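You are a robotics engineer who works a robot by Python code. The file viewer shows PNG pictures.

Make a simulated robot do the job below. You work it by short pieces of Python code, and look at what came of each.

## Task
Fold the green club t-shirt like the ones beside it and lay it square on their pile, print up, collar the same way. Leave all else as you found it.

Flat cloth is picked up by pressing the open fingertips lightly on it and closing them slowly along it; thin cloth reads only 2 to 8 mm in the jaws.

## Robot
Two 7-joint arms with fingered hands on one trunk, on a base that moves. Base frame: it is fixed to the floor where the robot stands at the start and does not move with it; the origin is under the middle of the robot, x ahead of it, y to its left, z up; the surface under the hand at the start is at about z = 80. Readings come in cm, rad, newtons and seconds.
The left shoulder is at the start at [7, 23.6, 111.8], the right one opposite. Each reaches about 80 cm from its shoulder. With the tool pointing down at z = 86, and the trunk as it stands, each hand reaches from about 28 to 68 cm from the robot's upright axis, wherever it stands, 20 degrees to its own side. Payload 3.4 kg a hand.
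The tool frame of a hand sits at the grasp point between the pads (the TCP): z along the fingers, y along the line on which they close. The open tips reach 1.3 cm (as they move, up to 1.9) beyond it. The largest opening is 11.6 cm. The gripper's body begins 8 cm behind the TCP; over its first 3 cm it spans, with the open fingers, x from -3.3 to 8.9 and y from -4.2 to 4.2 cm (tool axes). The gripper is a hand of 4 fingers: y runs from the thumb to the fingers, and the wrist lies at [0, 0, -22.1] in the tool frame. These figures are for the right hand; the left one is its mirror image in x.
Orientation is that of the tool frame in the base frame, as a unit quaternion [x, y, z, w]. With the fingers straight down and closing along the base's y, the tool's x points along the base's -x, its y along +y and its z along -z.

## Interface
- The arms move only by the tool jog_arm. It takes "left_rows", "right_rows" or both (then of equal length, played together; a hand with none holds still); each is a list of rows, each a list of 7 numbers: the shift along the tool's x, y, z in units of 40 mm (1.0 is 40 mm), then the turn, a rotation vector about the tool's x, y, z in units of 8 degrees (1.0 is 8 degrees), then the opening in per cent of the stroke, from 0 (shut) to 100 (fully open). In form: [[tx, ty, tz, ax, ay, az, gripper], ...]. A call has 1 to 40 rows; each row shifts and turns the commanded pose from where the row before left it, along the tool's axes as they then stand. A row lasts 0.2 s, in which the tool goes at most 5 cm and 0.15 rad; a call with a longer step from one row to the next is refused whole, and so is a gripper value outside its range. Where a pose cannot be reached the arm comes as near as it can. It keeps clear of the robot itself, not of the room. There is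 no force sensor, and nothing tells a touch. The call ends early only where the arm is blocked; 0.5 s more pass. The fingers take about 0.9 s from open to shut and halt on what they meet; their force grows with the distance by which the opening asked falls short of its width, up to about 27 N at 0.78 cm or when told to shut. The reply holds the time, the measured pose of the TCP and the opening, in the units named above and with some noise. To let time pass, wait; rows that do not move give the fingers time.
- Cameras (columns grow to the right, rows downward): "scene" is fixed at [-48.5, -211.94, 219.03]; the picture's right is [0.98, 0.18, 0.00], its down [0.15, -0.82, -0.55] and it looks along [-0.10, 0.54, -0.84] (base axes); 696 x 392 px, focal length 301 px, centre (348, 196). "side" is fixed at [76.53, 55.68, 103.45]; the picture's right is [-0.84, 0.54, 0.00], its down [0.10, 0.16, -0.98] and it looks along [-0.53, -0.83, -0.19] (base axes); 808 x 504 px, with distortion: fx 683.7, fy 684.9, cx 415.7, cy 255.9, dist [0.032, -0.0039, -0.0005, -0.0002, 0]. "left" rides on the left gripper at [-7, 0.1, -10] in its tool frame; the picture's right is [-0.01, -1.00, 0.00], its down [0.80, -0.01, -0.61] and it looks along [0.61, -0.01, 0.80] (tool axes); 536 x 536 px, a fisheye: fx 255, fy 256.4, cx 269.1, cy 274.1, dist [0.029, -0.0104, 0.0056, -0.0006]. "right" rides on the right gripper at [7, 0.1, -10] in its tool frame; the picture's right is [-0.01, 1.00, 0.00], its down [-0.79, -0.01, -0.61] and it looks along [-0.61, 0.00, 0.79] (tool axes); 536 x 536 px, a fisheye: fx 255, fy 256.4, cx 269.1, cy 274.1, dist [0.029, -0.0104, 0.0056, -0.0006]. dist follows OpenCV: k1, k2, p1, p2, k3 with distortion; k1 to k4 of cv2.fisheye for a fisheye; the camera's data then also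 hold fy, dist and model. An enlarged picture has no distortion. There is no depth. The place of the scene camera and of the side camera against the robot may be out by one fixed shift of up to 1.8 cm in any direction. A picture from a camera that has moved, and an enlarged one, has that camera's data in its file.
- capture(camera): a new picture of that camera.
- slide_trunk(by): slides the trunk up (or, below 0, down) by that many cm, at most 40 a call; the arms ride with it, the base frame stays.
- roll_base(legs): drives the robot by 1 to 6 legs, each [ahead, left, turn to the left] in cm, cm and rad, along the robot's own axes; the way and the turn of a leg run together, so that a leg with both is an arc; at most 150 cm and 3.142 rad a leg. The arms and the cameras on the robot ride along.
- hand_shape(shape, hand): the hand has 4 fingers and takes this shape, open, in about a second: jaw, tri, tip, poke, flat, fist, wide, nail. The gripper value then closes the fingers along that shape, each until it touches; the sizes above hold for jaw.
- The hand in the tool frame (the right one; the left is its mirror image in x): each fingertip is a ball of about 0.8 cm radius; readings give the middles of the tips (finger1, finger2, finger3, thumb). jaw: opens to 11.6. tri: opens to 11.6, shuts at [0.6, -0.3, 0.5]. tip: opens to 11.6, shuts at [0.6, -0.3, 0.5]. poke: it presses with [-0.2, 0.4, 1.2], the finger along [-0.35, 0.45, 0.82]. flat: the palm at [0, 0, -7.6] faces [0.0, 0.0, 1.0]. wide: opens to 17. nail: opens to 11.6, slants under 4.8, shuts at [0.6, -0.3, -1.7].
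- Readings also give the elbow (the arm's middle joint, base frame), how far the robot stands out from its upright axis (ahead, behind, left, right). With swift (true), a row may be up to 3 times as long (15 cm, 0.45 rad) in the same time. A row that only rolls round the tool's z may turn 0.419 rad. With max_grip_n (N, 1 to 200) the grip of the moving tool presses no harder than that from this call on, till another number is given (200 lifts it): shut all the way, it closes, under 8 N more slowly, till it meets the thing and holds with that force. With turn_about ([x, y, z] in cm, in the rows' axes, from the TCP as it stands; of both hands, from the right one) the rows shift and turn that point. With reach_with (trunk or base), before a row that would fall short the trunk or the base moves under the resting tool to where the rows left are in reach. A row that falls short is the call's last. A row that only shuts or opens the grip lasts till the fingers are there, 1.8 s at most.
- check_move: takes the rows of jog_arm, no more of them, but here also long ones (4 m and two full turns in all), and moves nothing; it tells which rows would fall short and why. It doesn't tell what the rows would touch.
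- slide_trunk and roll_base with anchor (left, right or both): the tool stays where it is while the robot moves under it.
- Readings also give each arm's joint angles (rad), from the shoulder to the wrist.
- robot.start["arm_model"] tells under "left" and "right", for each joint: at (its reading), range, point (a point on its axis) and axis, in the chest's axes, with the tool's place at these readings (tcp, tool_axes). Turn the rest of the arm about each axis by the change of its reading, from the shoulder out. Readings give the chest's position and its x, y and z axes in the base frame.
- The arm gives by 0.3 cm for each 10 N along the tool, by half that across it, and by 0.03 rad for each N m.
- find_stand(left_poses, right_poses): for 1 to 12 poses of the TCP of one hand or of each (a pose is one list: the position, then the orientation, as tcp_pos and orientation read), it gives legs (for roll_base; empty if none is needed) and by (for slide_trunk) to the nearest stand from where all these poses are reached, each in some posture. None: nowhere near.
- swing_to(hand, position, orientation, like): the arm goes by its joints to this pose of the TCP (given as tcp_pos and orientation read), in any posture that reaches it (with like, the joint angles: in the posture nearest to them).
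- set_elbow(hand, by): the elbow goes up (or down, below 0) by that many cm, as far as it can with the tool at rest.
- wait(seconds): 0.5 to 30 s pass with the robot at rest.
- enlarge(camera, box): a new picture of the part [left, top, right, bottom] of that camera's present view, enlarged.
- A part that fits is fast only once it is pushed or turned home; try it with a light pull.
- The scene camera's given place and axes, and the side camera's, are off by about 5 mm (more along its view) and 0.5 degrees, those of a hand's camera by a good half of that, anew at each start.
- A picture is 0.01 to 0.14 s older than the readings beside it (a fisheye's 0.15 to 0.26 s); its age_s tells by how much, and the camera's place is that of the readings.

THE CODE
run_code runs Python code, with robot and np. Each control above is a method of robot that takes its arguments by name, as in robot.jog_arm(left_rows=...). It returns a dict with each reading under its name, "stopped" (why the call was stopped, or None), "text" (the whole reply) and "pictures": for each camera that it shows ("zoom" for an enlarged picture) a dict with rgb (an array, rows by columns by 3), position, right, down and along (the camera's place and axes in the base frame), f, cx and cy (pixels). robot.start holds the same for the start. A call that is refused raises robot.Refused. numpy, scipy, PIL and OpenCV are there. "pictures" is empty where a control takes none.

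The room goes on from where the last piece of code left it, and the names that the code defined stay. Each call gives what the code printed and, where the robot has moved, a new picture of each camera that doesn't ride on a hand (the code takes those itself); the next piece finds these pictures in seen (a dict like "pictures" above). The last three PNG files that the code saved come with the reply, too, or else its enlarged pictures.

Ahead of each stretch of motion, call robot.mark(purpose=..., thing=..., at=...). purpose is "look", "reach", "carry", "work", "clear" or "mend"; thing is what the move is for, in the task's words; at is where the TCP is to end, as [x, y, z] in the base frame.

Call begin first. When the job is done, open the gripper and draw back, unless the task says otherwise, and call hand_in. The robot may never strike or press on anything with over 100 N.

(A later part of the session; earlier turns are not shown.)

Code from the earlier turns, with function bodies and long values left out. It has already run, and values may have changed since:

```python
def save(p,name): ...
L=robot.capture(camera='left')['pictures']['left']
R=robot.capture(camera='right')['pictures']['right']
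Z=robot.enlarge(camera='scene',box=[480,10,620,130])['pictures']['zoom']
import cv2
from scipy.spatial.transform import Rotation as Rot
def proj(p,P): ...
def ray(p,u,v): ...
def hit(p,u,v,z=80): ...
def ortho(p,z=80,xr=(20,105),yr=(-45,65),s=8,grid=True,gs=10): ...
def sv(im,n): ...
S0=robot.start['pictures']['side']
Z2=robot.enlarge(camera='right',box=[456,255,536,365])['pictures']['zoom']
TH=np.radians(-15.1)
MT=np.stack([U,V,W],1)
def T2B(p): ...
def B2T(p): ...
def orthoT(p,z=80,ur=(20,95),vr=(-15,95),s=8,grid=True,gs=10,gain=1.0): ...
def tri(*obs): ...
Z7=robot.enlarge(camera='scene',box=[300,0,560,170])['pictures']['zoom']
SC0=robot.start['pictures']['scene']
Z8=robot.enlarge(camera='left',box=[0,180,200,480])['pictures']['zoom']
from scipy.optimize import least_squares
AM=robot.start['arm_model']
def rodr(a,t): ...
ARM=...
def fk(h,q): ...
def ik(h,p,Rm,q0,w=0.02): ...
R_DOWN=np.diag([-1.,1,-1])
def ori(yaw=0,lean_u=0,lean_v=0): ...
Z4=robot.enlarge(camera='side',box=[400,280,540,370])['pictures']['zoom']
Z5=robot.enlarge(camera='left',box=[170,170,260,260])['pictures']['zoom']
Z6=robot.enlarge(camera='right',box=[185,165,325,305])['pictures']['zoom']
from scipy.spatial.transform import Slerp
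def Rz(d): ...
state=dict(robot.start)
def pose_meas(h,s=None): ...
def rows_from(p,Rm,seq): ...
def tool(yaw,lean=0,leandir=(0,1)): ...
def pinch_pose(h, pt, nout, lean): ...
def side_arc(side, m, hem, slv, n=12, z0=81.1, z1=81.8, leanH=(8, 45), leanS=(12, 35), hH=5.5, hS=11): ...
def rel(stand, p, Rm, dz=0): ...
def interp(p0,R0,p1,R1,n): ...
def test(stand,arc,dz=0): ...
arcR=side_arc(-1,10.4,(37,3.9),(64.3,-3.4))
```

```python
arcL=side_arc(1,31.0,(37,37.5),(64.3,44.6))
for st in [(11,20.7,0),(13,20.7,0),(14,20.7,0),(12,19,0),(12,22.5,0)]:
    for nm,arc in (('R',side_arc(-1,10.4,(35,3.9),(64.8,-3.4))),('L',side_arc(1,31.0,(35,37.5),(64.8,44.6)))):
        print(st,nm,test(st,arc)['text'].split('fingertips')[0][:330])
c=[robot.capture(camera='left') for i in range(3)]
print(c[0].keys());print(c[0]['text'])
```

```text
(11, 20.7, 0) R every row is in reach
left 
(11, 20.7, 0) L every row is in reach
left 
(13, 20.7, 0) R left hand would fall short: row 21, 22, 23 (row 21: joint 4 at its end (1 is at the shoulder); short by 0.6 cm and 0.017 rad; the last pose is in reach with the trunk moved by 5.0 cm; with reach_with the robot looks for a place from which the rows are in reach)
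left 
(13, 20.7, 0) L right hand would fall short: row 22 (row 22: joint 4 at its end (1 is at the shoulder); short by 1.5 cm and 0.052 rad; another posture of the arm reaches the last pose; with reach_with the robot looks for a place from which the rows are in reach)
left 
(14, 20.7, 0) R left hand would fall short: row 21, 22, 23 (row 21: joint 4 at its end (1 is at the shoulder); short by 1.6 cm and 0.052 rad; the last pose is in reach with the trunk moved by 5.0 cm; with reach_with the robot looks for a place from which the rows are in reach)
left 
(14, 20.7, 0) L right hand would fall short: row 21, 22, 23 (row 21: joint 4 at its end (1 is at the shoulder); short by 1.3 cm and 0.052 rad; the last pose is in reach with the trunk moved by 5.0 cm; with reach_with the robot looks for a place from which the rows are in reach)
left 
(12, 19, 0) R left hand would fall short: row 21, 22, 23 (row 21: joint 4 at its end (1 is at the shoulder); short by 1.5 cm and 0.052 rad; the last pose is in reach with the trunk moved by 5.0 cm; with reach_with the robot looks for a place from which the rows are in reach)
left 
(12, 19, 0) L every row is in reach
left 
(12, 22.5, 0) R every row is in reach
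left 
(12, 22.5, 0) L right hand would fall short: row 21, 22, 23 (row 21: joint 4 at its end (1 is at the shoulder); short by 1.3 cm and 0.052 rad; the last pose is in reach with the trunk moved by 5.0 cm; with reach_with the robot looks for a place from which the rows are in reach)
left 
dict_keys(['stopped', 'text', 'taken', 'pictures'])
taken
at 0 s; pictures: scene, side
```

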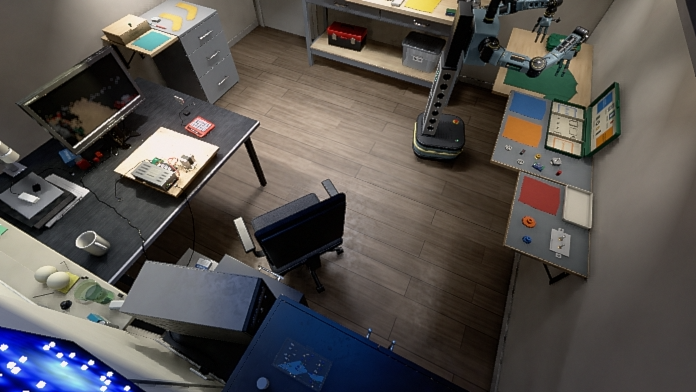

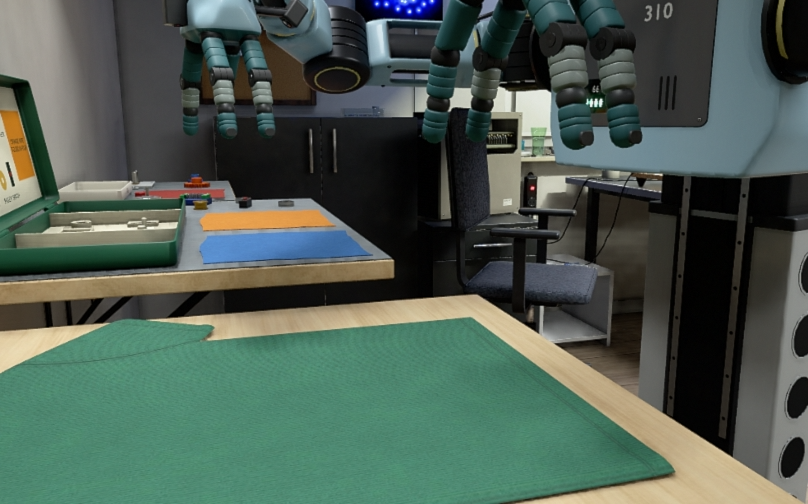

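```python
def upd(r):
    global state
    for k,v in r.items():
        if k not in('pictures','text'): state[k]=v
    return r
def leg_to(stand):
    x,y,hd=state['robot x, y, heading']
    tgt=T2B([stand[0],stand[1],0]);th=TH+np.radians(stand[2])-hd
    d=Rz(np.degrees(hd)).T@(tgt-np.array([x,y,0]))
    if abs(th)>1e-4:
        Vm=np.array([[np.sin(th),-(1-np.cos(th))],[1-np.cos(th),np.sin(th)]])/th
        a=np.linalg.solve(Vm,d[:2])
    else: a=d[:2]
    return [float(a[0]),float(a[1]),float(th)]
def show():
    x,y,hd=state['robot x, y, heading']
    print('t',state['time_s'],'stand',B2T([x,y,0])[:2].round(1),round(np.degrees(hd-TH),1),'stopped',state['stopped'],'chest z',state['chest position'][2])
    for h in('left','right'):
        p,Rm=pose_meas(h)
        tips=B2T(np.array(state[h+'_fingertips'])@Rm.T+p)
        print(h,'tcp',B2T(p).round(2),'w',state[h+'_width'],'q',state[h+'_joint angles'],'elbow',B2T(state[h+'_elbow']).round(0))
        print('   tips',tips.round(2).tolist())
lg=leg_to((10.8,20.7,0));print(lg)
robot.mark(purpose='reach',thing='green t-shirt',at=[float(a) for a in T2B([65,4.8,102])])
r=upd(robot.roll_base(legs=[lg]));print(r['text']);show()
L1=robot.capture(camera='left')['pictures']['left'];R1=robot.capture(camera='right')['pictures']['right']
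sv(np.hstack([orthoT(L1,z=80.3,ur=(20,95),vr=(-15,95),s=7),orthoT(R1,z=80.3,ur=(20,95),vr=(-15,95),s=7)]),'b.png')
sv(np.hstack([L1['rgb'],R1['rgb']]),'a.png')
```

```text
[13.598208531289398, 18.88851730305083, -0.26654471705114374]
time_s: 1.8
left_tcp_pos: [67.72, 25.18, 102.38]
left_orientation: [0.134, 0.991, 0.0, 0.0]
left_width: 11.58
left_shape: jaw
left_fingertips: [[-1.92, 6.59, 0.49], [1.85, 6.51, 0.47], [1.88, -6.55, 0.52], [-1.89, -6.62, 0.51]]
left_joint angles: [1.489, 0.799, -1.072, 1.703, -1.573, 2.012, -0.682]
left_elbow: [54.05, 49.43, 111.34]
right_tcp_pos: [63.73, -13.02, 102.04]
right_orientation: [0.132, 0.991, 0.001, 0.0]
right_width: 11.57
right_shape: jaw
right_fingertips: [[1.85, 6.56, 0.53], [-1.87, 6.65, 0.42], [-1.96, -6.53, 0.5], [1.94, -6.56, 0.5]]
right_joint angles: [1.511, 0.469, -1.068, 1.325, 1.388, -2.016, -0.77]
right_elbow: [38.49, -24.2, 111.43]
trunk travel left (down, up): [-62.5, 31.5]
robot x, y, heading: [15.76, 16.76, -0.267]
stands out: [59.1, 26.3, 48.9, 41.6]
chest position: [16.09, 16.37, 111.93]
chest axes: [[0.9645, -0.2642, -0.0016], [0.2642, 0.9645, 0.0013], [0.0012, -0.0017, 1.0]]
t 1.8 stand [10.8 20.3] -0.2 stopped None chest z 111.93
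left tcp [ 58.82  41.95 102.38] w 11.58 q [1.489, 0.799, -1.072, 1.703, -1.573, 2.012, -0.682] elbow [ 39.  62. 111.]
   tips [[60.78, 48.53, 101.89], [57.01, 48.47, 101.91], [56.91, 35.41, 101.86], [60.68, 35.32, 101.87]]
right tcp [ 64.92   4.03 102.04] w 11.57 q [1.511, 0.469, -1.068, 1.325, 1.388, -2.016, -0.77] elbow [ 43. -13. 111.]
   tips [[63.08, 10.59, 101.52], [66.8, 10.68, 101.63], [66.87, -2.5, 101.53], [62.97, -2.52, 101.53]]
at 2 s; pictures: scene, side, b.png, a.png
```

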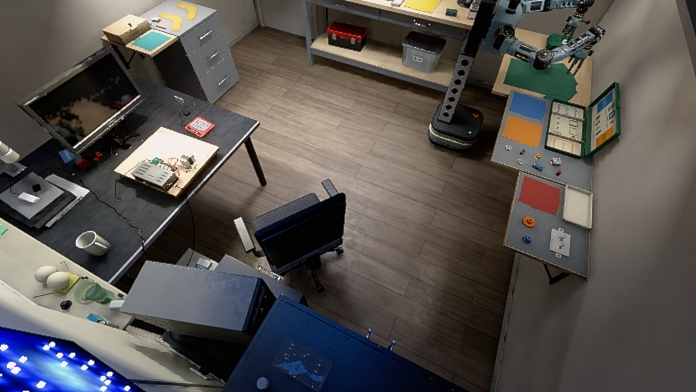

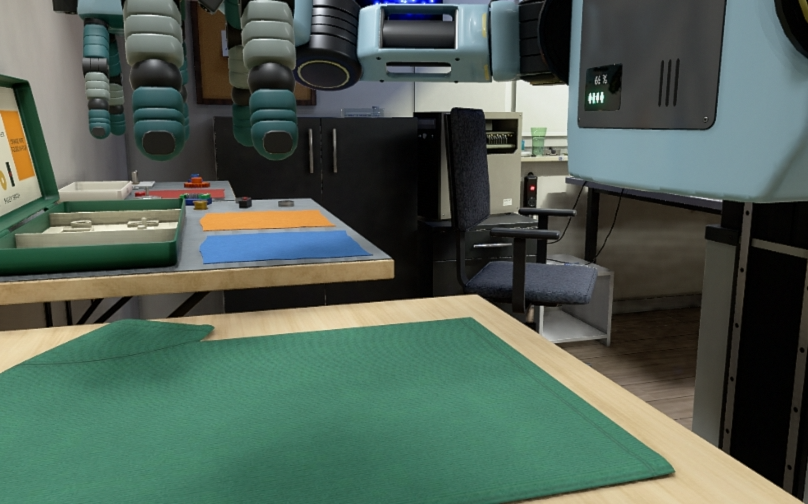

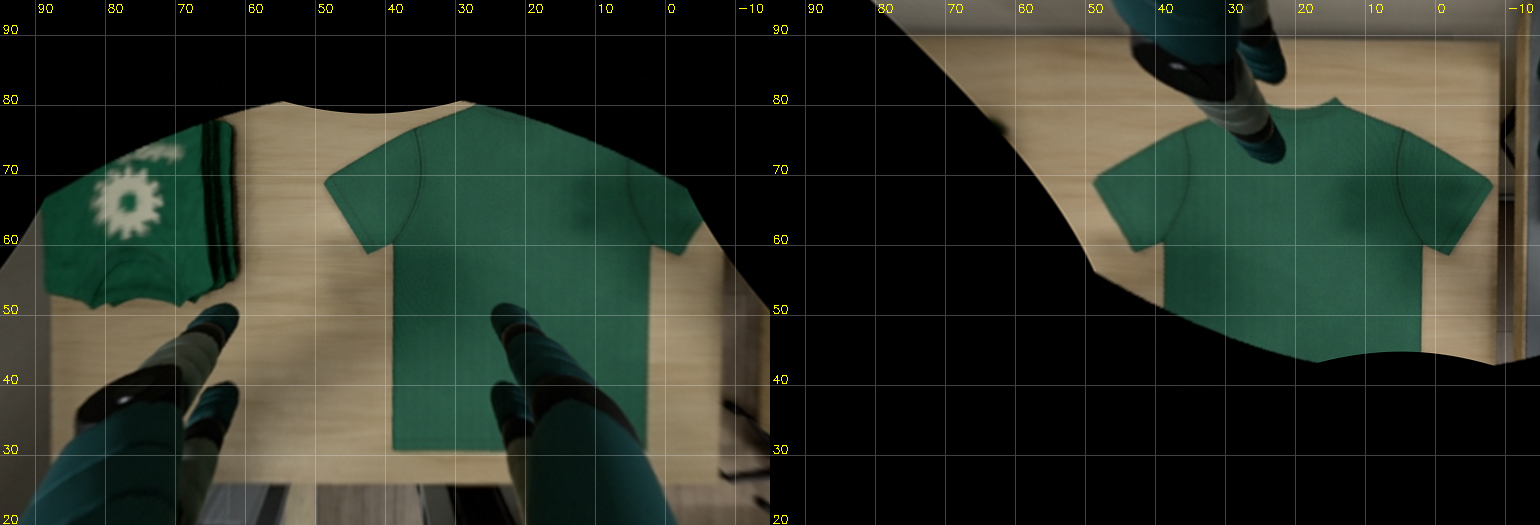

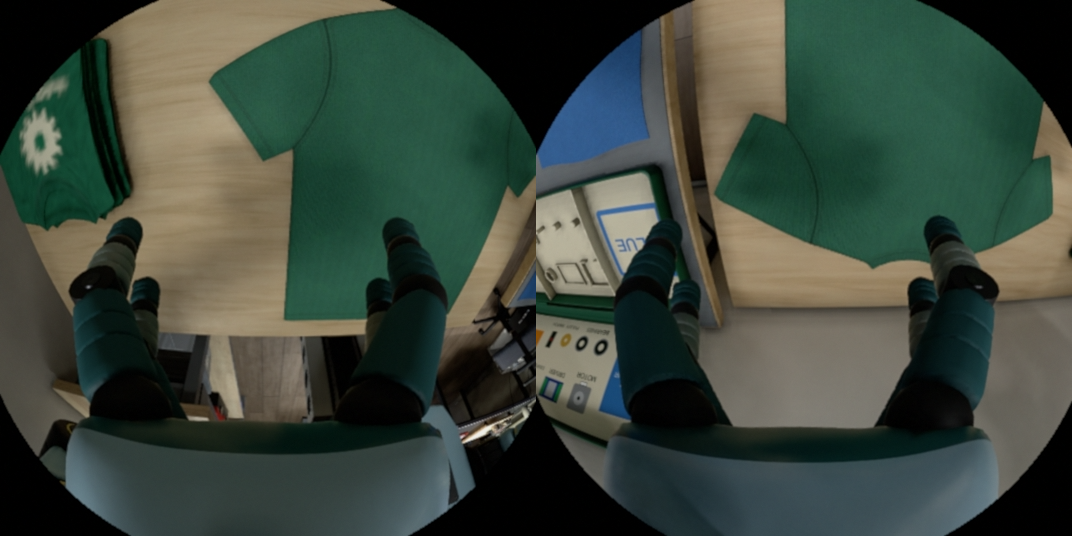

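```python
ZL=robot.enlarge(camera='left',box=[0,30,210,240])['pictures']['zoom'];save(ZL,'ZL.png')
ZS=robot.enlarge(camera='scene',box=[535,25,585,60])['pictures']['zoom'];save(ZS,'Z1.png')
print('gear',tri((Z2,445,295),(L1,41,142)))
ims=[np.hstack([orthoT(p,z=z,ur=(48,84),vr=(56,90),s=13,gs=5,gain=1.5) for p in (ZL,Z2,ZS)]) for z in (84.5,85.5)]
sv(np.vstack(ims),'a.png')
```

```text
gear (array([66.1, 70.1, 85.9]), [0.19, 0.19])
at 2 s; pictures: ZL.png, Z1.png, a.png
```

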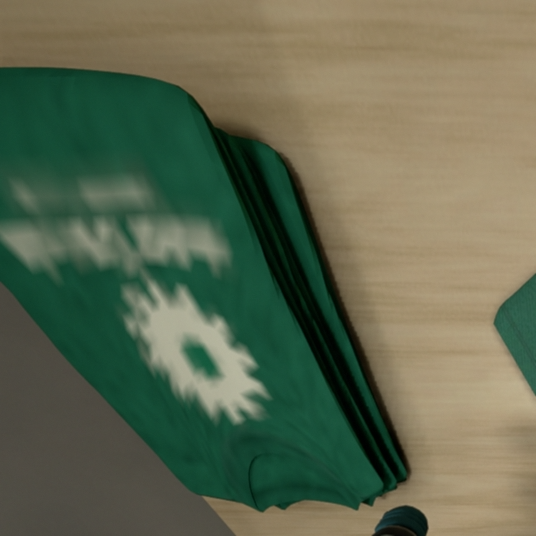

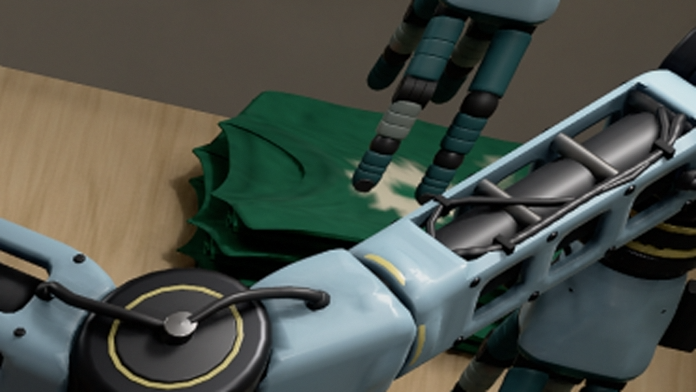

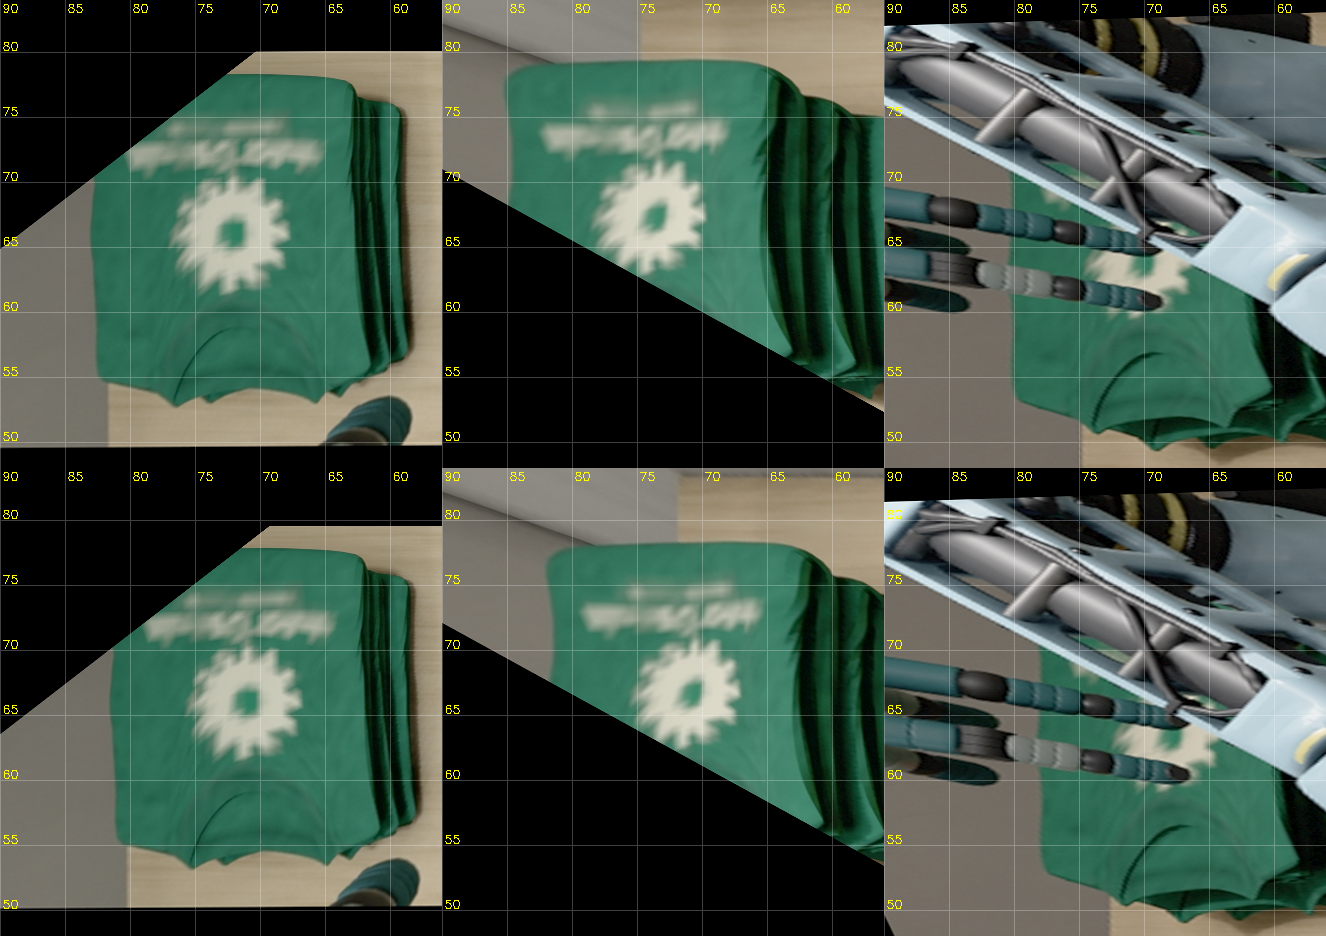

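```python
cmd={}
def resync(hs=('left','right')):
    for h in hs:
        p,Rm=pose_meas(h);cmd[h]=(B2T(p),MT.T@Rm,cmd[h][2] if h in cmd else 100.)
resync()
def G(w): return 100*w/11.6
def mkrows(seqs):
    rr={}
    for h,seq in seqs.items():
        rr[h+'_rows']=rows_from(cmd[h][0],cmd[h][1],seq)
    return rr
def chk(seqs):
    return robot.check_move(**mkrows(seqs))['text'].split('fingertips')[0]
def go(seqs,quiet=False,**kw):
    r=upd(robot.jog_arm(**mkrows(seqs),**kw))
    for h,seq in seqs.items(): cmd[h]=seq[-1]
    if r['stopped']: print('STOPPED',r['stopped'])
    if not quiet: show()
    for h in seqs:
        p,Rm=pose_meas(h)
        print(h,'err',(B2T(p)-cmd[h][0]).round(2),np.degrees(Rot.from_matrix(MT.T@Rm@cmd[h][1].T).as_rotvec()).round(1),'w',state[h+'_width'])
    return r
def ease(n,k=0.6):
    t=np.arange(1,n+1)/n
    return (1-k)*t+k*(1-np.cos(np.pi*t))/2
def bez(P,t):
    P=[np.asarray(p,float) for p in P]
    while len(P)>1: P=[a+(b-a)*t for a,b in zip(P[:-1],P[1:])]
    return P[0]
def path(h,p1,R1,g1,n,via=(),start=None,k=0.6):
    p0,R0,g0=start or cmd[h]
    sl=Slerp([0,1],Rot.from_matrix([R0,R1]))
    return [(bez([p0,*via,p1],t),sl(min(t,1)).as_matrix(),g0+(g1-g0)*t) for t in ease(n,k)]
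def maxstep(seqs):
    o={}
    for k,rows in mkrows(seqs).items():
        a=np.array(rows);o[k]=(round(np.linalg.norm(a[:,:3],axis=1).max()*4,2),round(np.radians(np.linalg.norm(a[:,3:6],axis=1).max()*8),3),len(rows))
    return o
def cap(h): return robot.capture(camera=h)['pictures'][h]
def mark(pu,th,p): robot.mark(purpose=pu,thing=th,at=[float(a) for a in T2B(p)])
pH,RH=pinch_pose('left',(34.9,3.9,85.0),-90,8)
pS,RS=pinch_pose('right',(64.6,-3.8,85.0),-122,12)
seqs={'left':path('left',pH,RH,G(4.0),18,via=[(38,8,98)]),'right':path('right',pS,RS,G(4.0),18,via=[(64.5,-3,95)])}
print(maxstep(seqs),chk(seqs))
```

```text
{'left_rows': (np.float64(4.19), np.float64(0.117), 18), 'right_rows': (np.float64(1.39), np.float64(0.077), 18)} every row is in reach
left
at 2 s; pictures: scene, side
```

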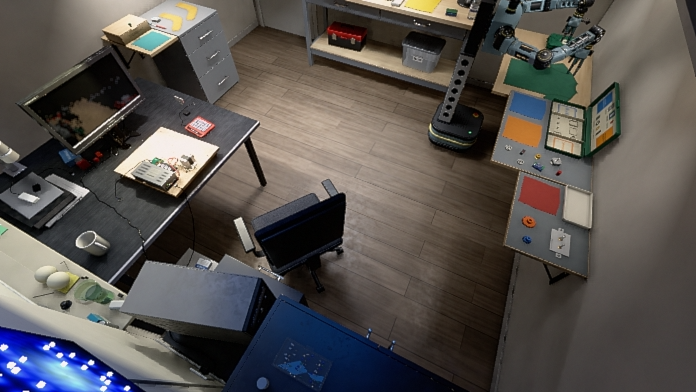

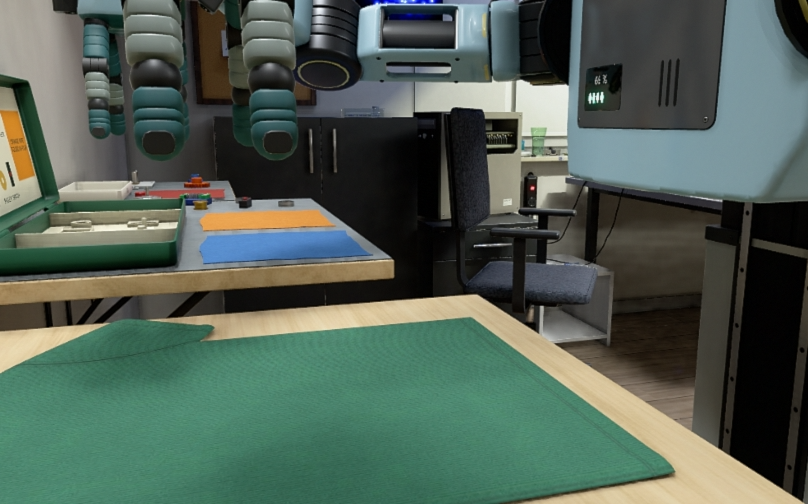

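```python
mark('reach','green t-shirt, right sleeve and hem corner',pS)
go(seqs)
L2=cap('left');R2=cap('right')
sv(np.hstack([L2['rgb'],R2['rgb']]),'a.png')
sv(np.hstack([orthoT(L2,z=80.3,ur=(22,47),vr=(-10,15),s=24,gs=5,gain=1.3),orthoT(R2,z=80.3,ur=(52,77),vr=(-15,10),s=24,gs=5,gain=1.3)]),'b.png')
ZS=robot.enlarge(camera='scene',box=[500,20,600,100])['pictures']['zoom'];save(ZS,'Z1.png')
```

```text
t 6.7 stand [10.9 20.3] -0.2 stopped None chest z 111.76
left tcp [35.15  2.15 85.64] w 3.93 q [1.492, -0.241, -1.656, 1.719, -1.714, 1.384, -1.164] elbow [ 44.  34. 109.]
   tips [[37.94, 0.11, 85.39], [38.01, 4.01, 84.92], [32.35, 3.88, 84.86], [32.34, 0.16, 85.35]]
right tcp [63.77 -5.46 85.8 ] w 4.03 q [1.442, 0.682, -1.504, 1.379, 1.41, -1.735, -1.894] elbow [ 41. -19. 109.]
   tips [[60.34, -5.63, 85.68], [62.27, -2.51, 84.93], [67.06, -5.52, 84.94], [65.08, -8.63, 85.64]]
left err [ 0.25  0.06 -0.12] [-0.2  0.1  0.2] w 3.93
right err [ 0.1  -0.17 -0.08] [ 0.2  0.2 -0.1] w 4.03
at 7 s; pictures: scene, side, a.png, b.png, Z1.png
```

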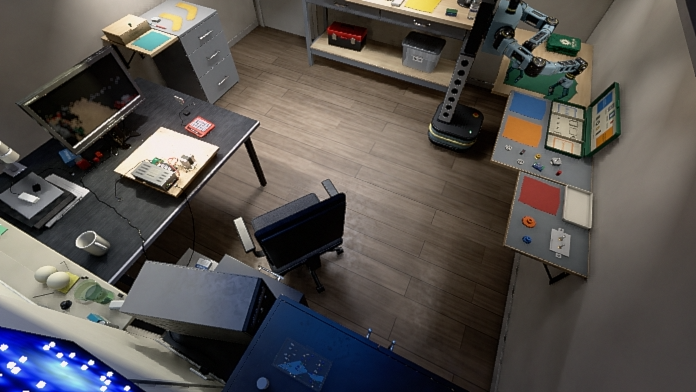

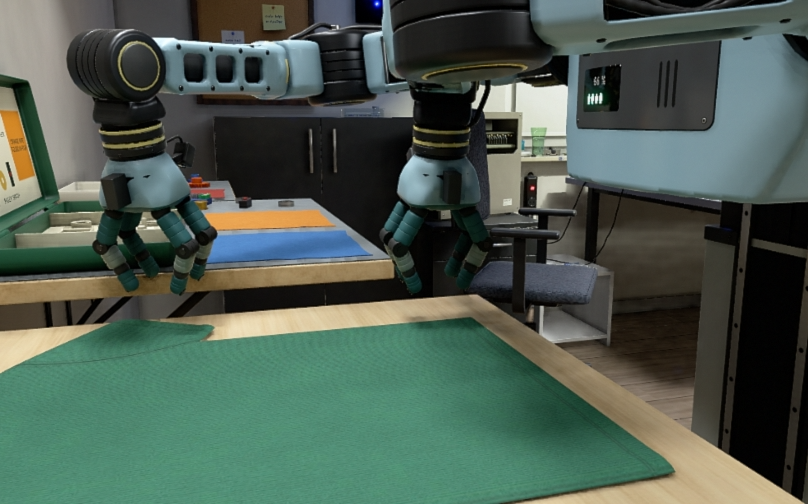

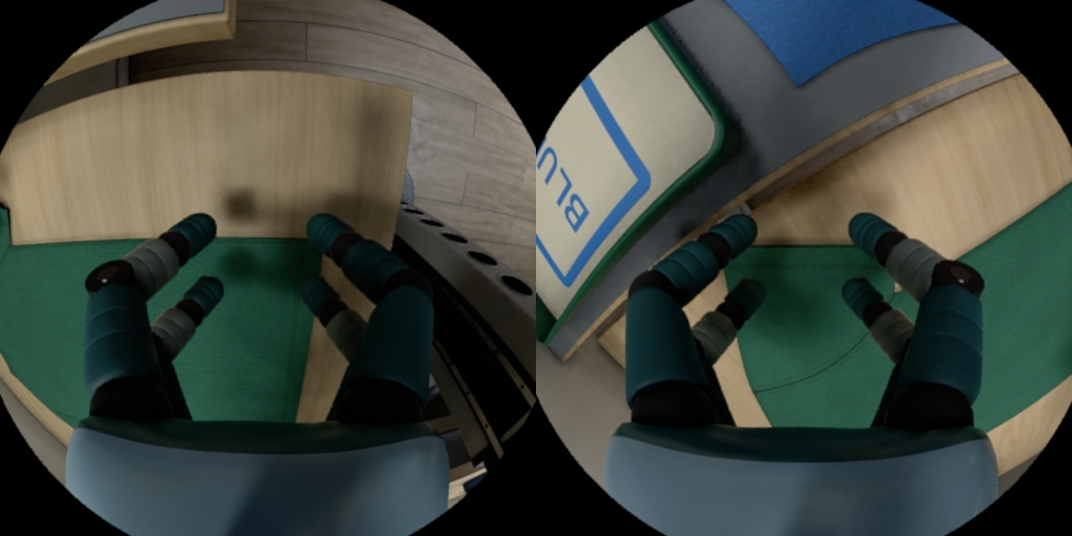

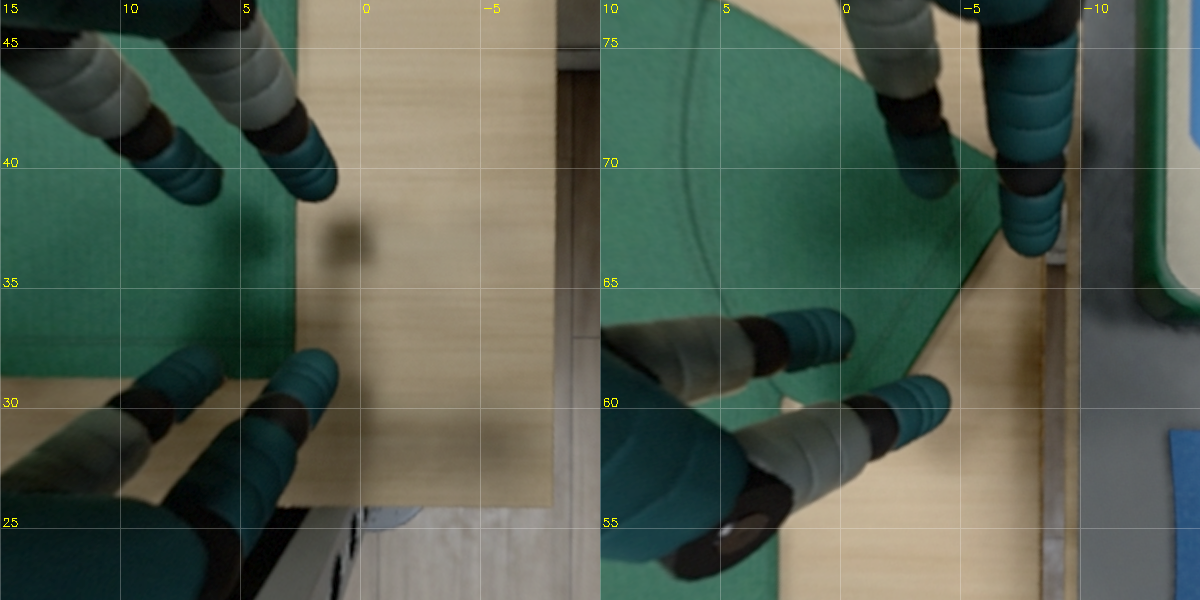

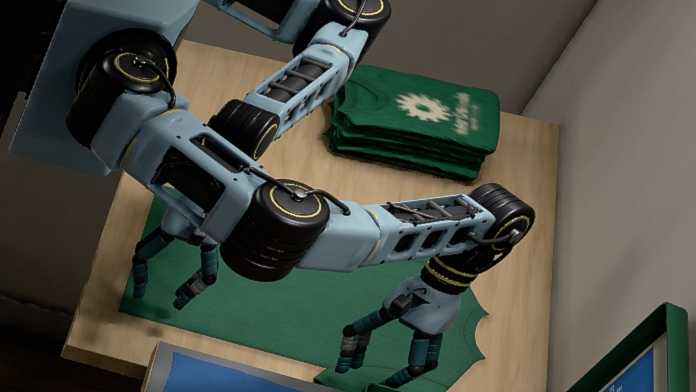

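```python
ZP=robot.enlarge(camera='scene',box=[542,28,578,52])['pictures']['zoom'];sv((255*(ZP['rgb']/255.)**0.6).astype(np.uint8),'ZP.png')
def tipsB(h):
    p,Rm=pose_meas(h);return np.array(state[h+'_fingertips'])@Rm.T+p
def over(p,pts,col=(255,0,0),r=None,im=None):
    im=p['rgb'].copy() if im is None else im
    for P in pts:
        u,v=proj(p,P)
        rr=4 if r is None else int(round(r*p['f']/((np.asarray(P)-p['position'])@p['along'])))
        cv2.circle(im,(int(round(u)),int(round(v))),rr,col,1)
    return im
A1=robot.enlarge(camera='side',box=[380,250,500,330])['pictures']['zoom']
im=over(A1,tipsB('left'),r=0.8);im=over(A1,T2B([[25.9,-8.1,80],[31.2,2.7,80.3]]),(255,255,0),im=im);sv(im,'a.png')
A2=robot.enlarge(camera='side',box=[105,260,235,350])['pictures']['zoom']
im=over(A2,tipsB('right'),r=0.8);im=over(A2,T2B([[60.4,2.4,80.3],[70,-8.4,80],[55,-8.4,80]]),(255,255,0),im=im);sv(im,'b.png')
print(A1['f'],A2['f'])
```

```text
4337.6 3865.8
at 7 s; pictures: ZP.png, a.png, b.png
```

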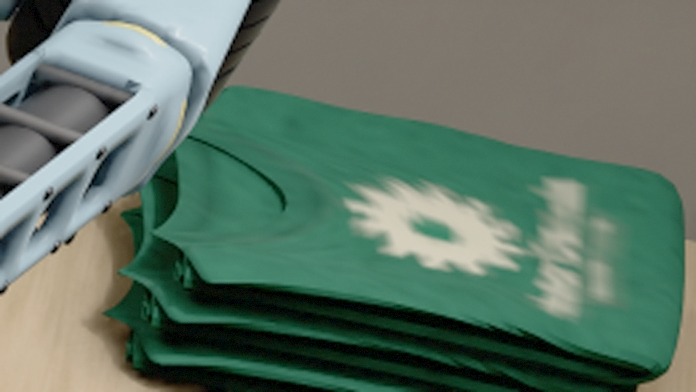

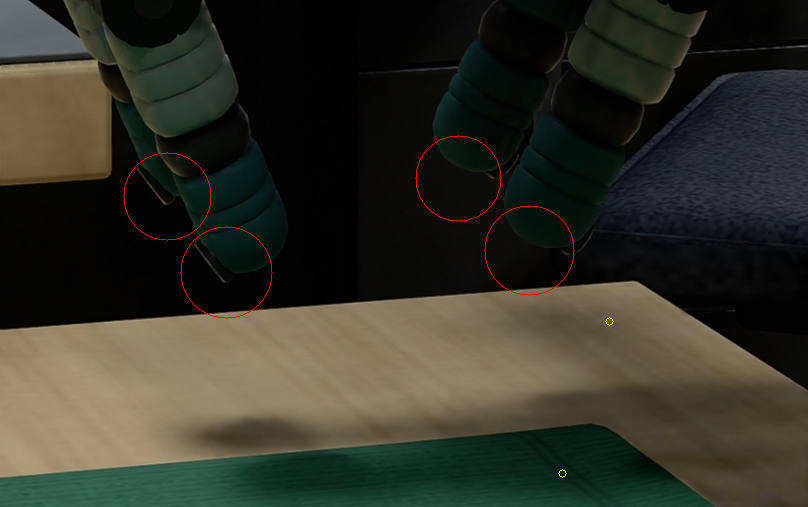

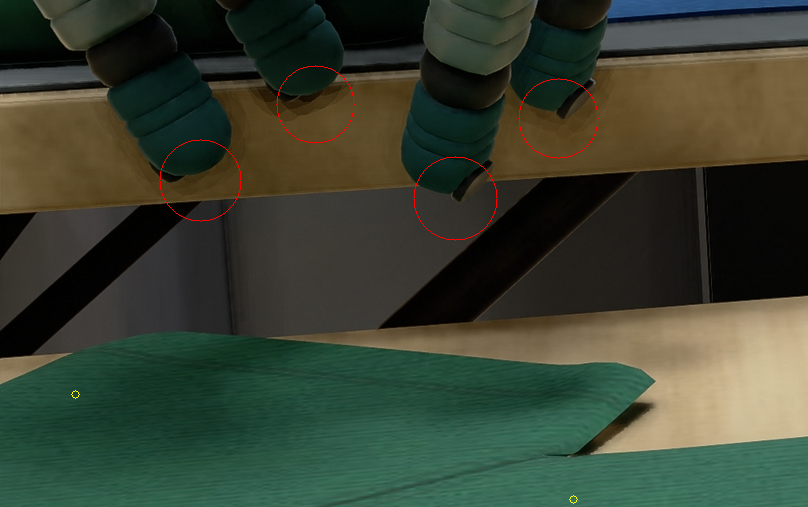

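```python
ptH=np.array([34.95,4.15,81.05]);ptS=np.array([64.9,-3.3,81.05])
pH,RH=pinch_pose('left',ptH,-90,8);pS,RS=pinch_pose('right',ptS,-122,12)
seqs={'left':path('left',pH,RH,G(4.0),6,k=1),'right':path('right',pS,RS,G(4.0),6,k=1)}
mark('reach','green t-shirt, right sleeve and hem corner',pS)
go(seqs)
print(state['left_fingertips'],state['right_fingertips'])
def zs(box): return robot.enlarge(camera='side',box=box)['pictures']['zoom']
def zat(P,w=120,cam='side',base=None):
    base=base or (S0 if cam=='side' else SC0)
    u,v=proj(base,T2B(P));H,Wd=base['rgb'].shape[:2];h=w*H/Wd
    u=np.clip(u,w/2,Wd-w/2);v=np.clip(v,h/2,H-h/2)
    return robot.enlarge(camera=cam,box=[int(u-w/2),int(v-h/2),int(u+w/2),int(v+h/2)])['pictures']['zoom']
def gam(im,g=0.7): return (255*(im/255.)**g).astype(np.uint8)
sv(gam(np.hstack([zat(ptS+[0,0,1.5])['rgb'],zat(ptH+[0,0,1.5])['rgb']])),'a.png')
def zh(h,box=[169,150,369,350]): return robot.enlarge(camera=h,box=box)['pictures']['zoom']
sv(gam(np.hstack([zh('left')['rgb'],zh('right')['rgb']])),'b.png')
```

```text
t 8.2 stand [10.9 20.3] -0.2 stopped None chest z 111.8
left tcp [34.89  2.34 81.81] w 3.93 q [1.44, -0.241, -1.745, 1.702, -1.773, 1.314, -1.162] elbow [ 44.  34. 108.]
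   tips [[37.67, 0.3, 81.54], [37.74, 4.19, 81.08], [32.08, 4.07, 81.04], [32.07, 0.35, 81.53]]
right tcp [63.95 -4.87 81.99] w 4.03 q [1.393, 0.642, -1.552, 1.323, 1.388, -1.651, -1.897] elbow [ 41. -18. 108.]
   tips [[60.52, -5.04, 81.87], [62.45, -1.93, 81.12], [67.23, -4.94, 81.13], [65.25, -8.04, 81.83]]
left err [-0.06  0.    0.  ] [-0.1  0.3  0.2] w 3.93
right err [-0.02 -0.08  0.06] [ 0.2  0.2 -0.1] w 4.03
[[-1.99, 2.78, 0.54], [1.93, 2.86, 0.45], [1.83, -2.8, 0.53], [-1.92, -2.82, 0.57]] [[1.9, 2.81, 0.54], [-1.84, 2.83, 0.51], [-1.83, -2.82, 0.48], [1.92, -2.79, 0.56]]
at 8 s; pictures: scene, side, a.png, b.png
```

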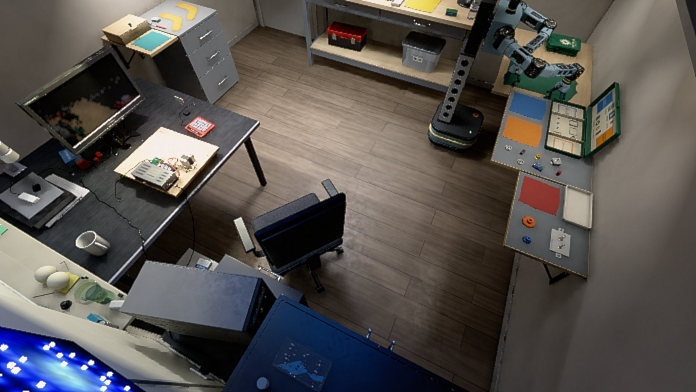

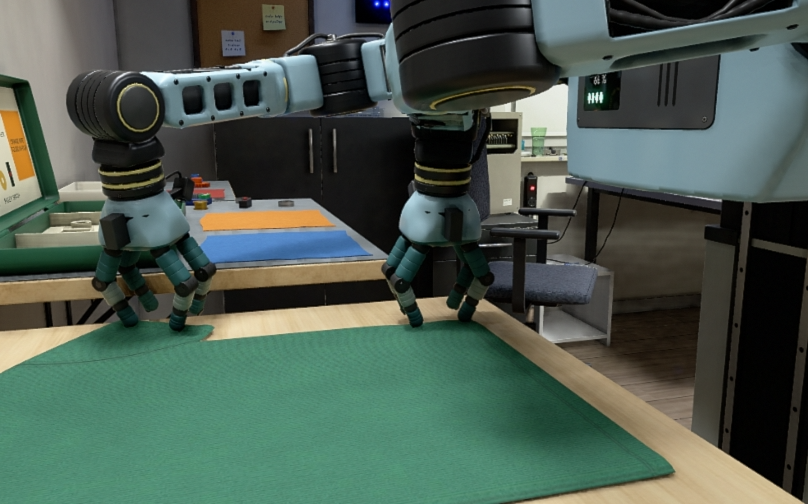

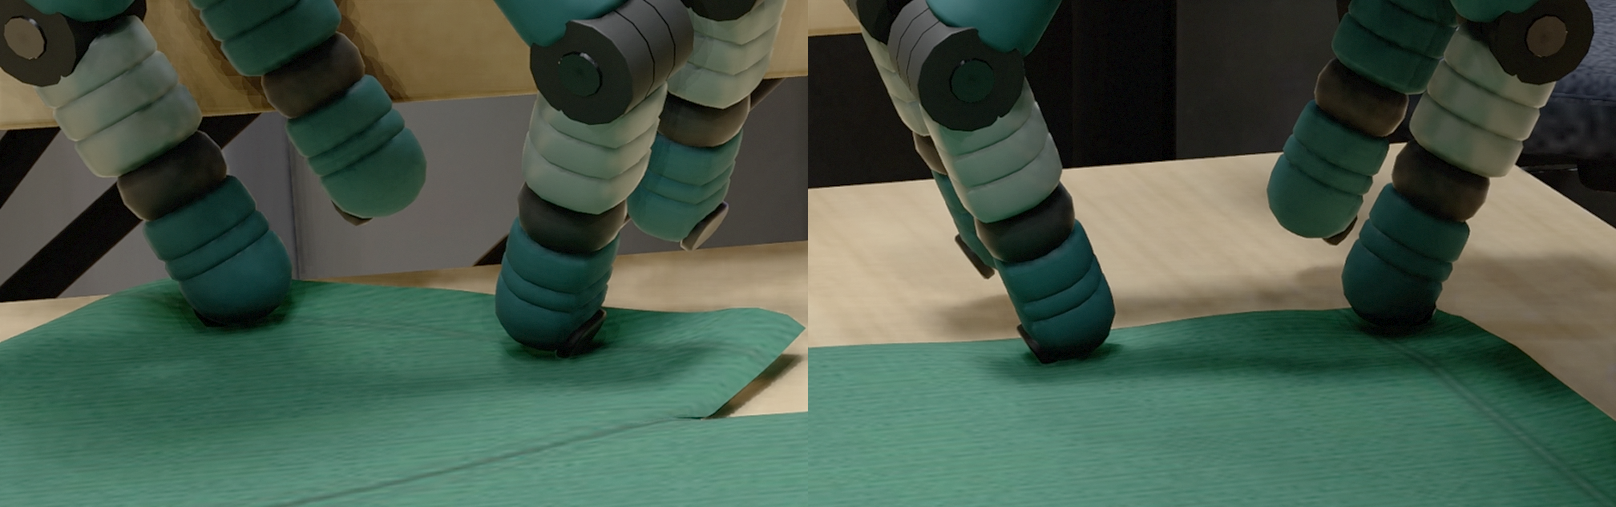

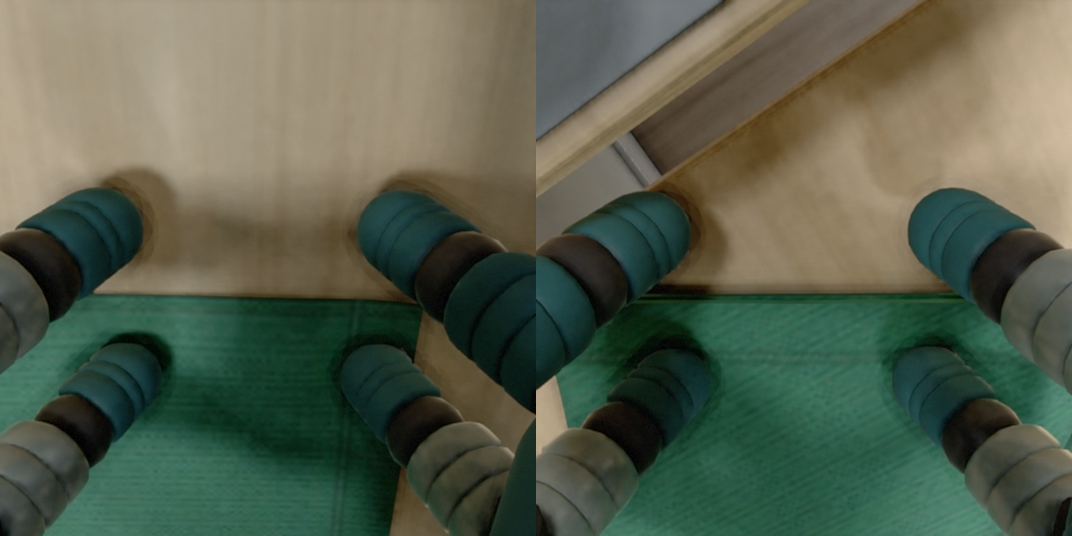

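```python
def close_seq(h,pt,nout,lean,w0,shift,n=7,press=0.2,wend=0.0):
    seq=[]
    p0=np.array(pt,float)-[0,0,press]
    seq.append((*pinch_pose(h,p0,nout,lean),G(w0)))
    for i in range(1,n+1):
        t=i/n;w=w0+(wend-w0)*t
        s=min(1,(w0-w)/(w0-0.4))
        seq.append((*pinch_pose(h,p0+np.array(shift)*s,nout,lean),G(w)))
    seq.append(seq[-1])
    return seq,p0+np.array(shift)
sH,ptH2=close_seq('left',ptH,-90,8,4.0,[1.7,0,0])
sS,ptS2=close_seq('right',ptS,-122,12,4.0,[-0.6,0.38,0])
mark('reach','green t-shirt, pinch sleeve and hem corner',sS[-1][0])
go({'left':sH,'right':sS})
print(state['left_fingertips'],state['right_fingertips'])
sv(gam(np.hstack([zat(ptS+[0,0,1.5])['rgb'],zat(ptH+[0,0,1.5])['rgb']])),'a.png')
sv(gam(np.hstack([zh('left')['rgb'],zh('right')['rgb']])),'b.png')
```

```text
t 11.2 stand [10.9 20.3] -0.2 stopped None chest z 111.79
left tcp [36.62  2.45 81.62] w 0.0 q [1.442, -0.223, -1.744, 1.663, -1.761, 1.309, -1.218] elbow [ 44.  35. 108.]
   tips [[37.16, 0.49, 81.27], [37.43, 4.22, 80.99], [35.76, 4.25, 81.12], [36.33, 0.57, 81.52]]
right tcp [63.46 -4.52 81.84] w 0.02 q [1.388, 0.654, -1.55, 1.358, 1.386, -1.651, -1.873] elbow [ 41. -18. 108.]
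   tips [[61.96, -5.96, 81.7], [63.78, -2.51, 81.11], [64.99, -3.35, 81.18], [62.84, -6.38, 81.81]]
left err [-0.03  0.12  0.01] [-0.   0.1  0.2] w 0.0
right err [ 0.09 -0.11  0.11] [ 0.2  0.1 -0.1] w 0.02
[[-1.9, 0.54, 0.62], [1.84, 0.82, 0.38], [1.85, -0.85, 0.25], [-1.85, -0.29, 0.36]] [[1.95, 0.5, 0.55], [-1.98, 0.79, 0.33], [-1.9, -0.68, 0.27], [1.86, -0.47, 0.42]]
at 11 s; pictures: scene, side, a.png, b.png
```

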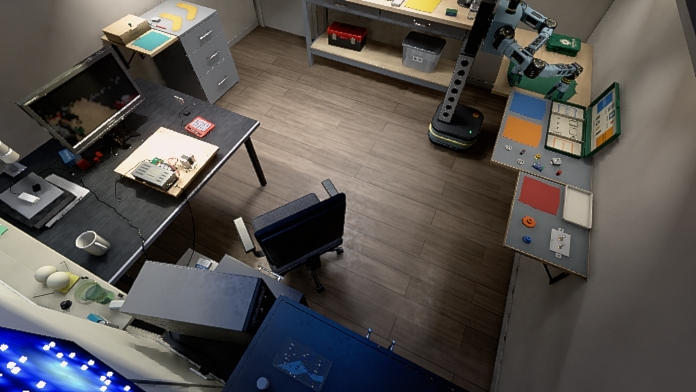

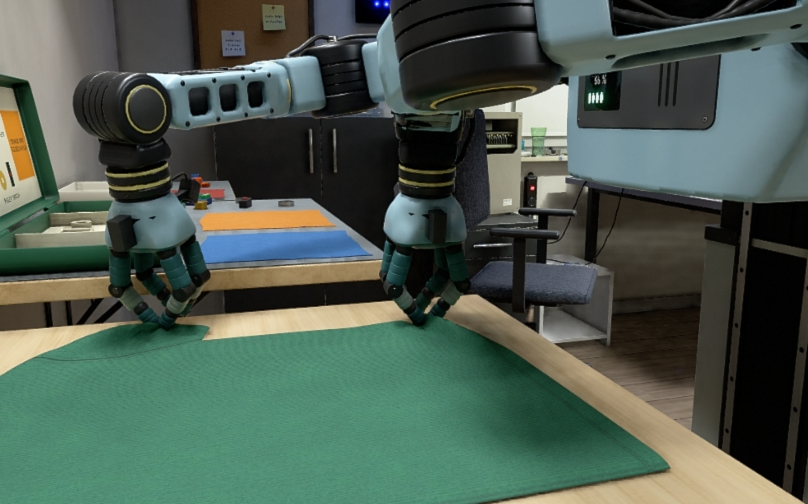

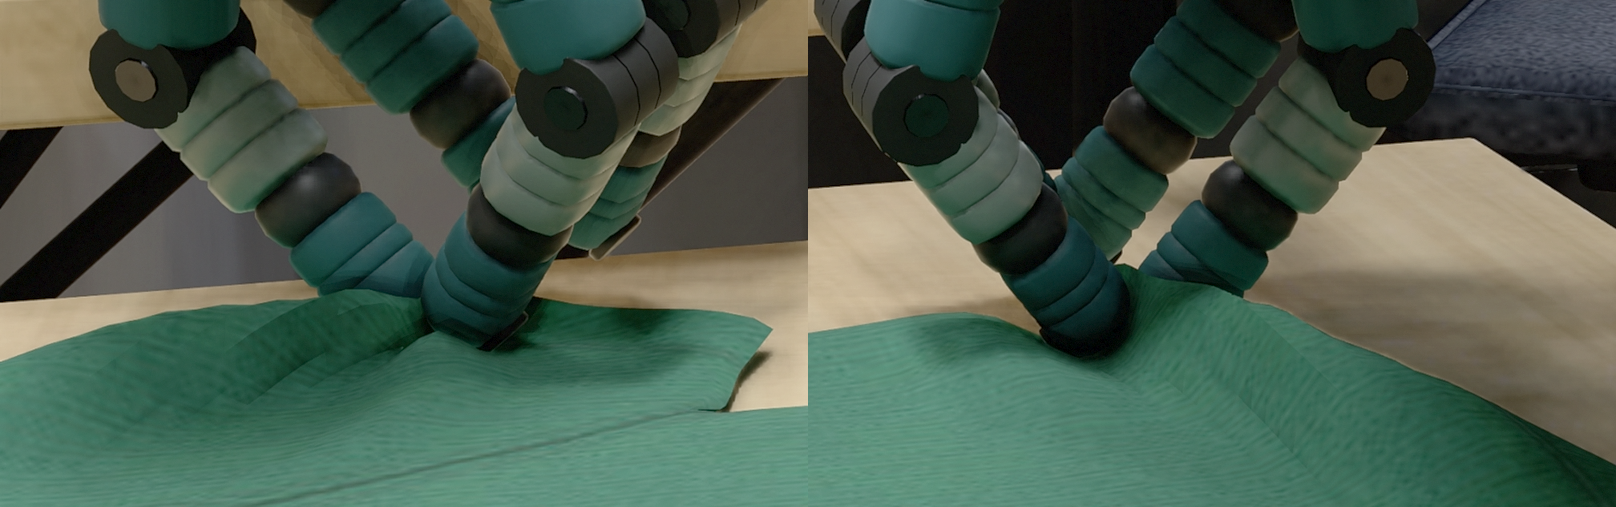

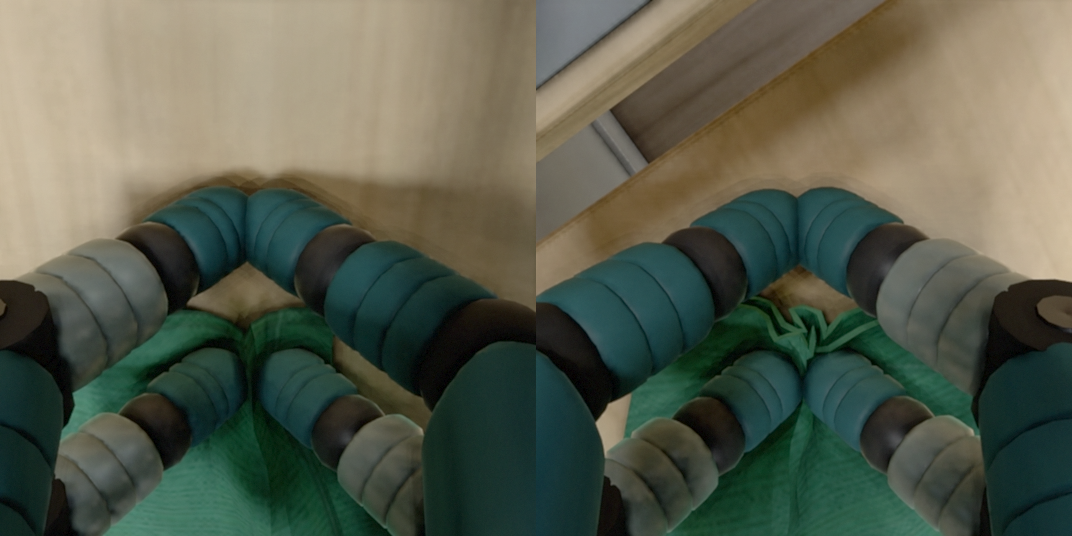

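```python
obs=[(A1,(636,281),(25.9,-8.1,80.0)),(A1,(243,228),(38.01,4.01,84.92)),(A1,(551,202),(32.35,3.88,84.86)),(A1,(478,129),(32.34,0.16,85.35)),
     (A2,(189,135),(67.06,-5.52,84.94)),(A2,(444,152),(62.27,-2.51,84.93)),(A2,(304,57),(65.08,-8.63,85.64)),(A2,(549,72),(60.34,-5.63,85.68)),(A2,(572,455),(60.4,2.4,80.3)),
     (S0,(675,474),(30.9,39.1,80.4))]
def fixcam(p,x):
    q=dict(p);Rm=Rot.from_rotvec(x[3:]).as_matrix()
    q['position']=np.asarray(p['position'])+x[:3]
    for k in('right','down','along'): q[k]=Rm@np.asarray(p[k])
    return q
def res(x): 
    return np.r_[np.concatenate([(proj(fixcam(p,x),T2B(P))-uv)/p['f']*75/0.12 for p,uv,P in obs]),x[:3]/1.2,x[3:]/0.008]
xs=least_squares(res,np.zeros(6)).x;print(xs,res(xs).round(1))
def side(): return fixcam(cap('side'),xs)
S1=side()
sv(np.hstack([orthoT(fixcam(S0,xs),z=80.3,ur=(22,85),vr=(-12,48),s=11,gs=5),orthoT(S1,z=80.3,ur=(22,85),vr=(-12,48),s=11,gs=5)]),'b.png')
arc=side_arc(-1,10.4,ptH2[:2],ptS2[:2],n=18,z0=80.85,z1=81.9,hH=5.2,hS=10.5)
seqA={h:[(p,Rm,0) for p,Rm in arc[h][1:10]] for h in arc}
seqB={h:[(p,Rm,0) for p,Rm in arc[h][10:]] for h in arc}
full={h:seqA[h]+seqB[h] for h in arc}
print(maxstep(full),chk(full))
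mark('work','green t-shirt, fold right side in',arc['right'][-1][0])
go(seqA)
sv(gam(np.hstack([cap('left')['rgb'],cap('right')['rgb']])),'a.png')
```

```text
[-1.17138907 -0.47164068 -0.68971106  0.00435733 -0.00293519  0.01238644] [-0.8 -0.2 -1.2 -0.5 -1.   0.3 -0.7  0.3  0.6 -0.3  0.7  0.1  1.   0.1
  0.8  0.  -1.3  0.2  1.1  0.1 -1.  -0.4 -0.6  0.5 -0.4  1.5]
{'left_rows': (np.float64(1.15), np.float64(0.036), 18), 'right_rows': (np.float64(2.35), np.float64(0.066), 18)} every row is in reach
left 
t 13.7 stand [10.9 20.3] -0.2 stopped None chest z 111.86
left tcp [36.78  9.17 87.85] w 0.0 q [1.464, 0.269, -1.648, 2.21, -1.902, 1.122, -1.143] elbow [ 45.  48. 109.]
   tips [[37.33, 7.19, 88.14], [37.6, 10.65, 86.69], [35.93, 10.71, 86.8], [36.5, 7.35, 88.35]]
right tcp [64.36  8.87 93.13] w 0.02 q [1.686, 0.195, -1.691, 1.201, 1.48, -1.864, -2.173] elbow [ 45.  -6. 115.]
   tips [[63.85, 6.87, 93.4], [63.63, 10.53, 92.04], [65.05, 10.5, 92.12], [64.82, 7.0, 93.49]]
left err [ 0.13  0.25 -0.02] [0.  0.1 0.1] w 0.0
right err [0.06 0.02 0.04] [-0.1 -0.1 -0.4] w 0.02
at 15 s; pictures: scene, side, b.png, a.png
```

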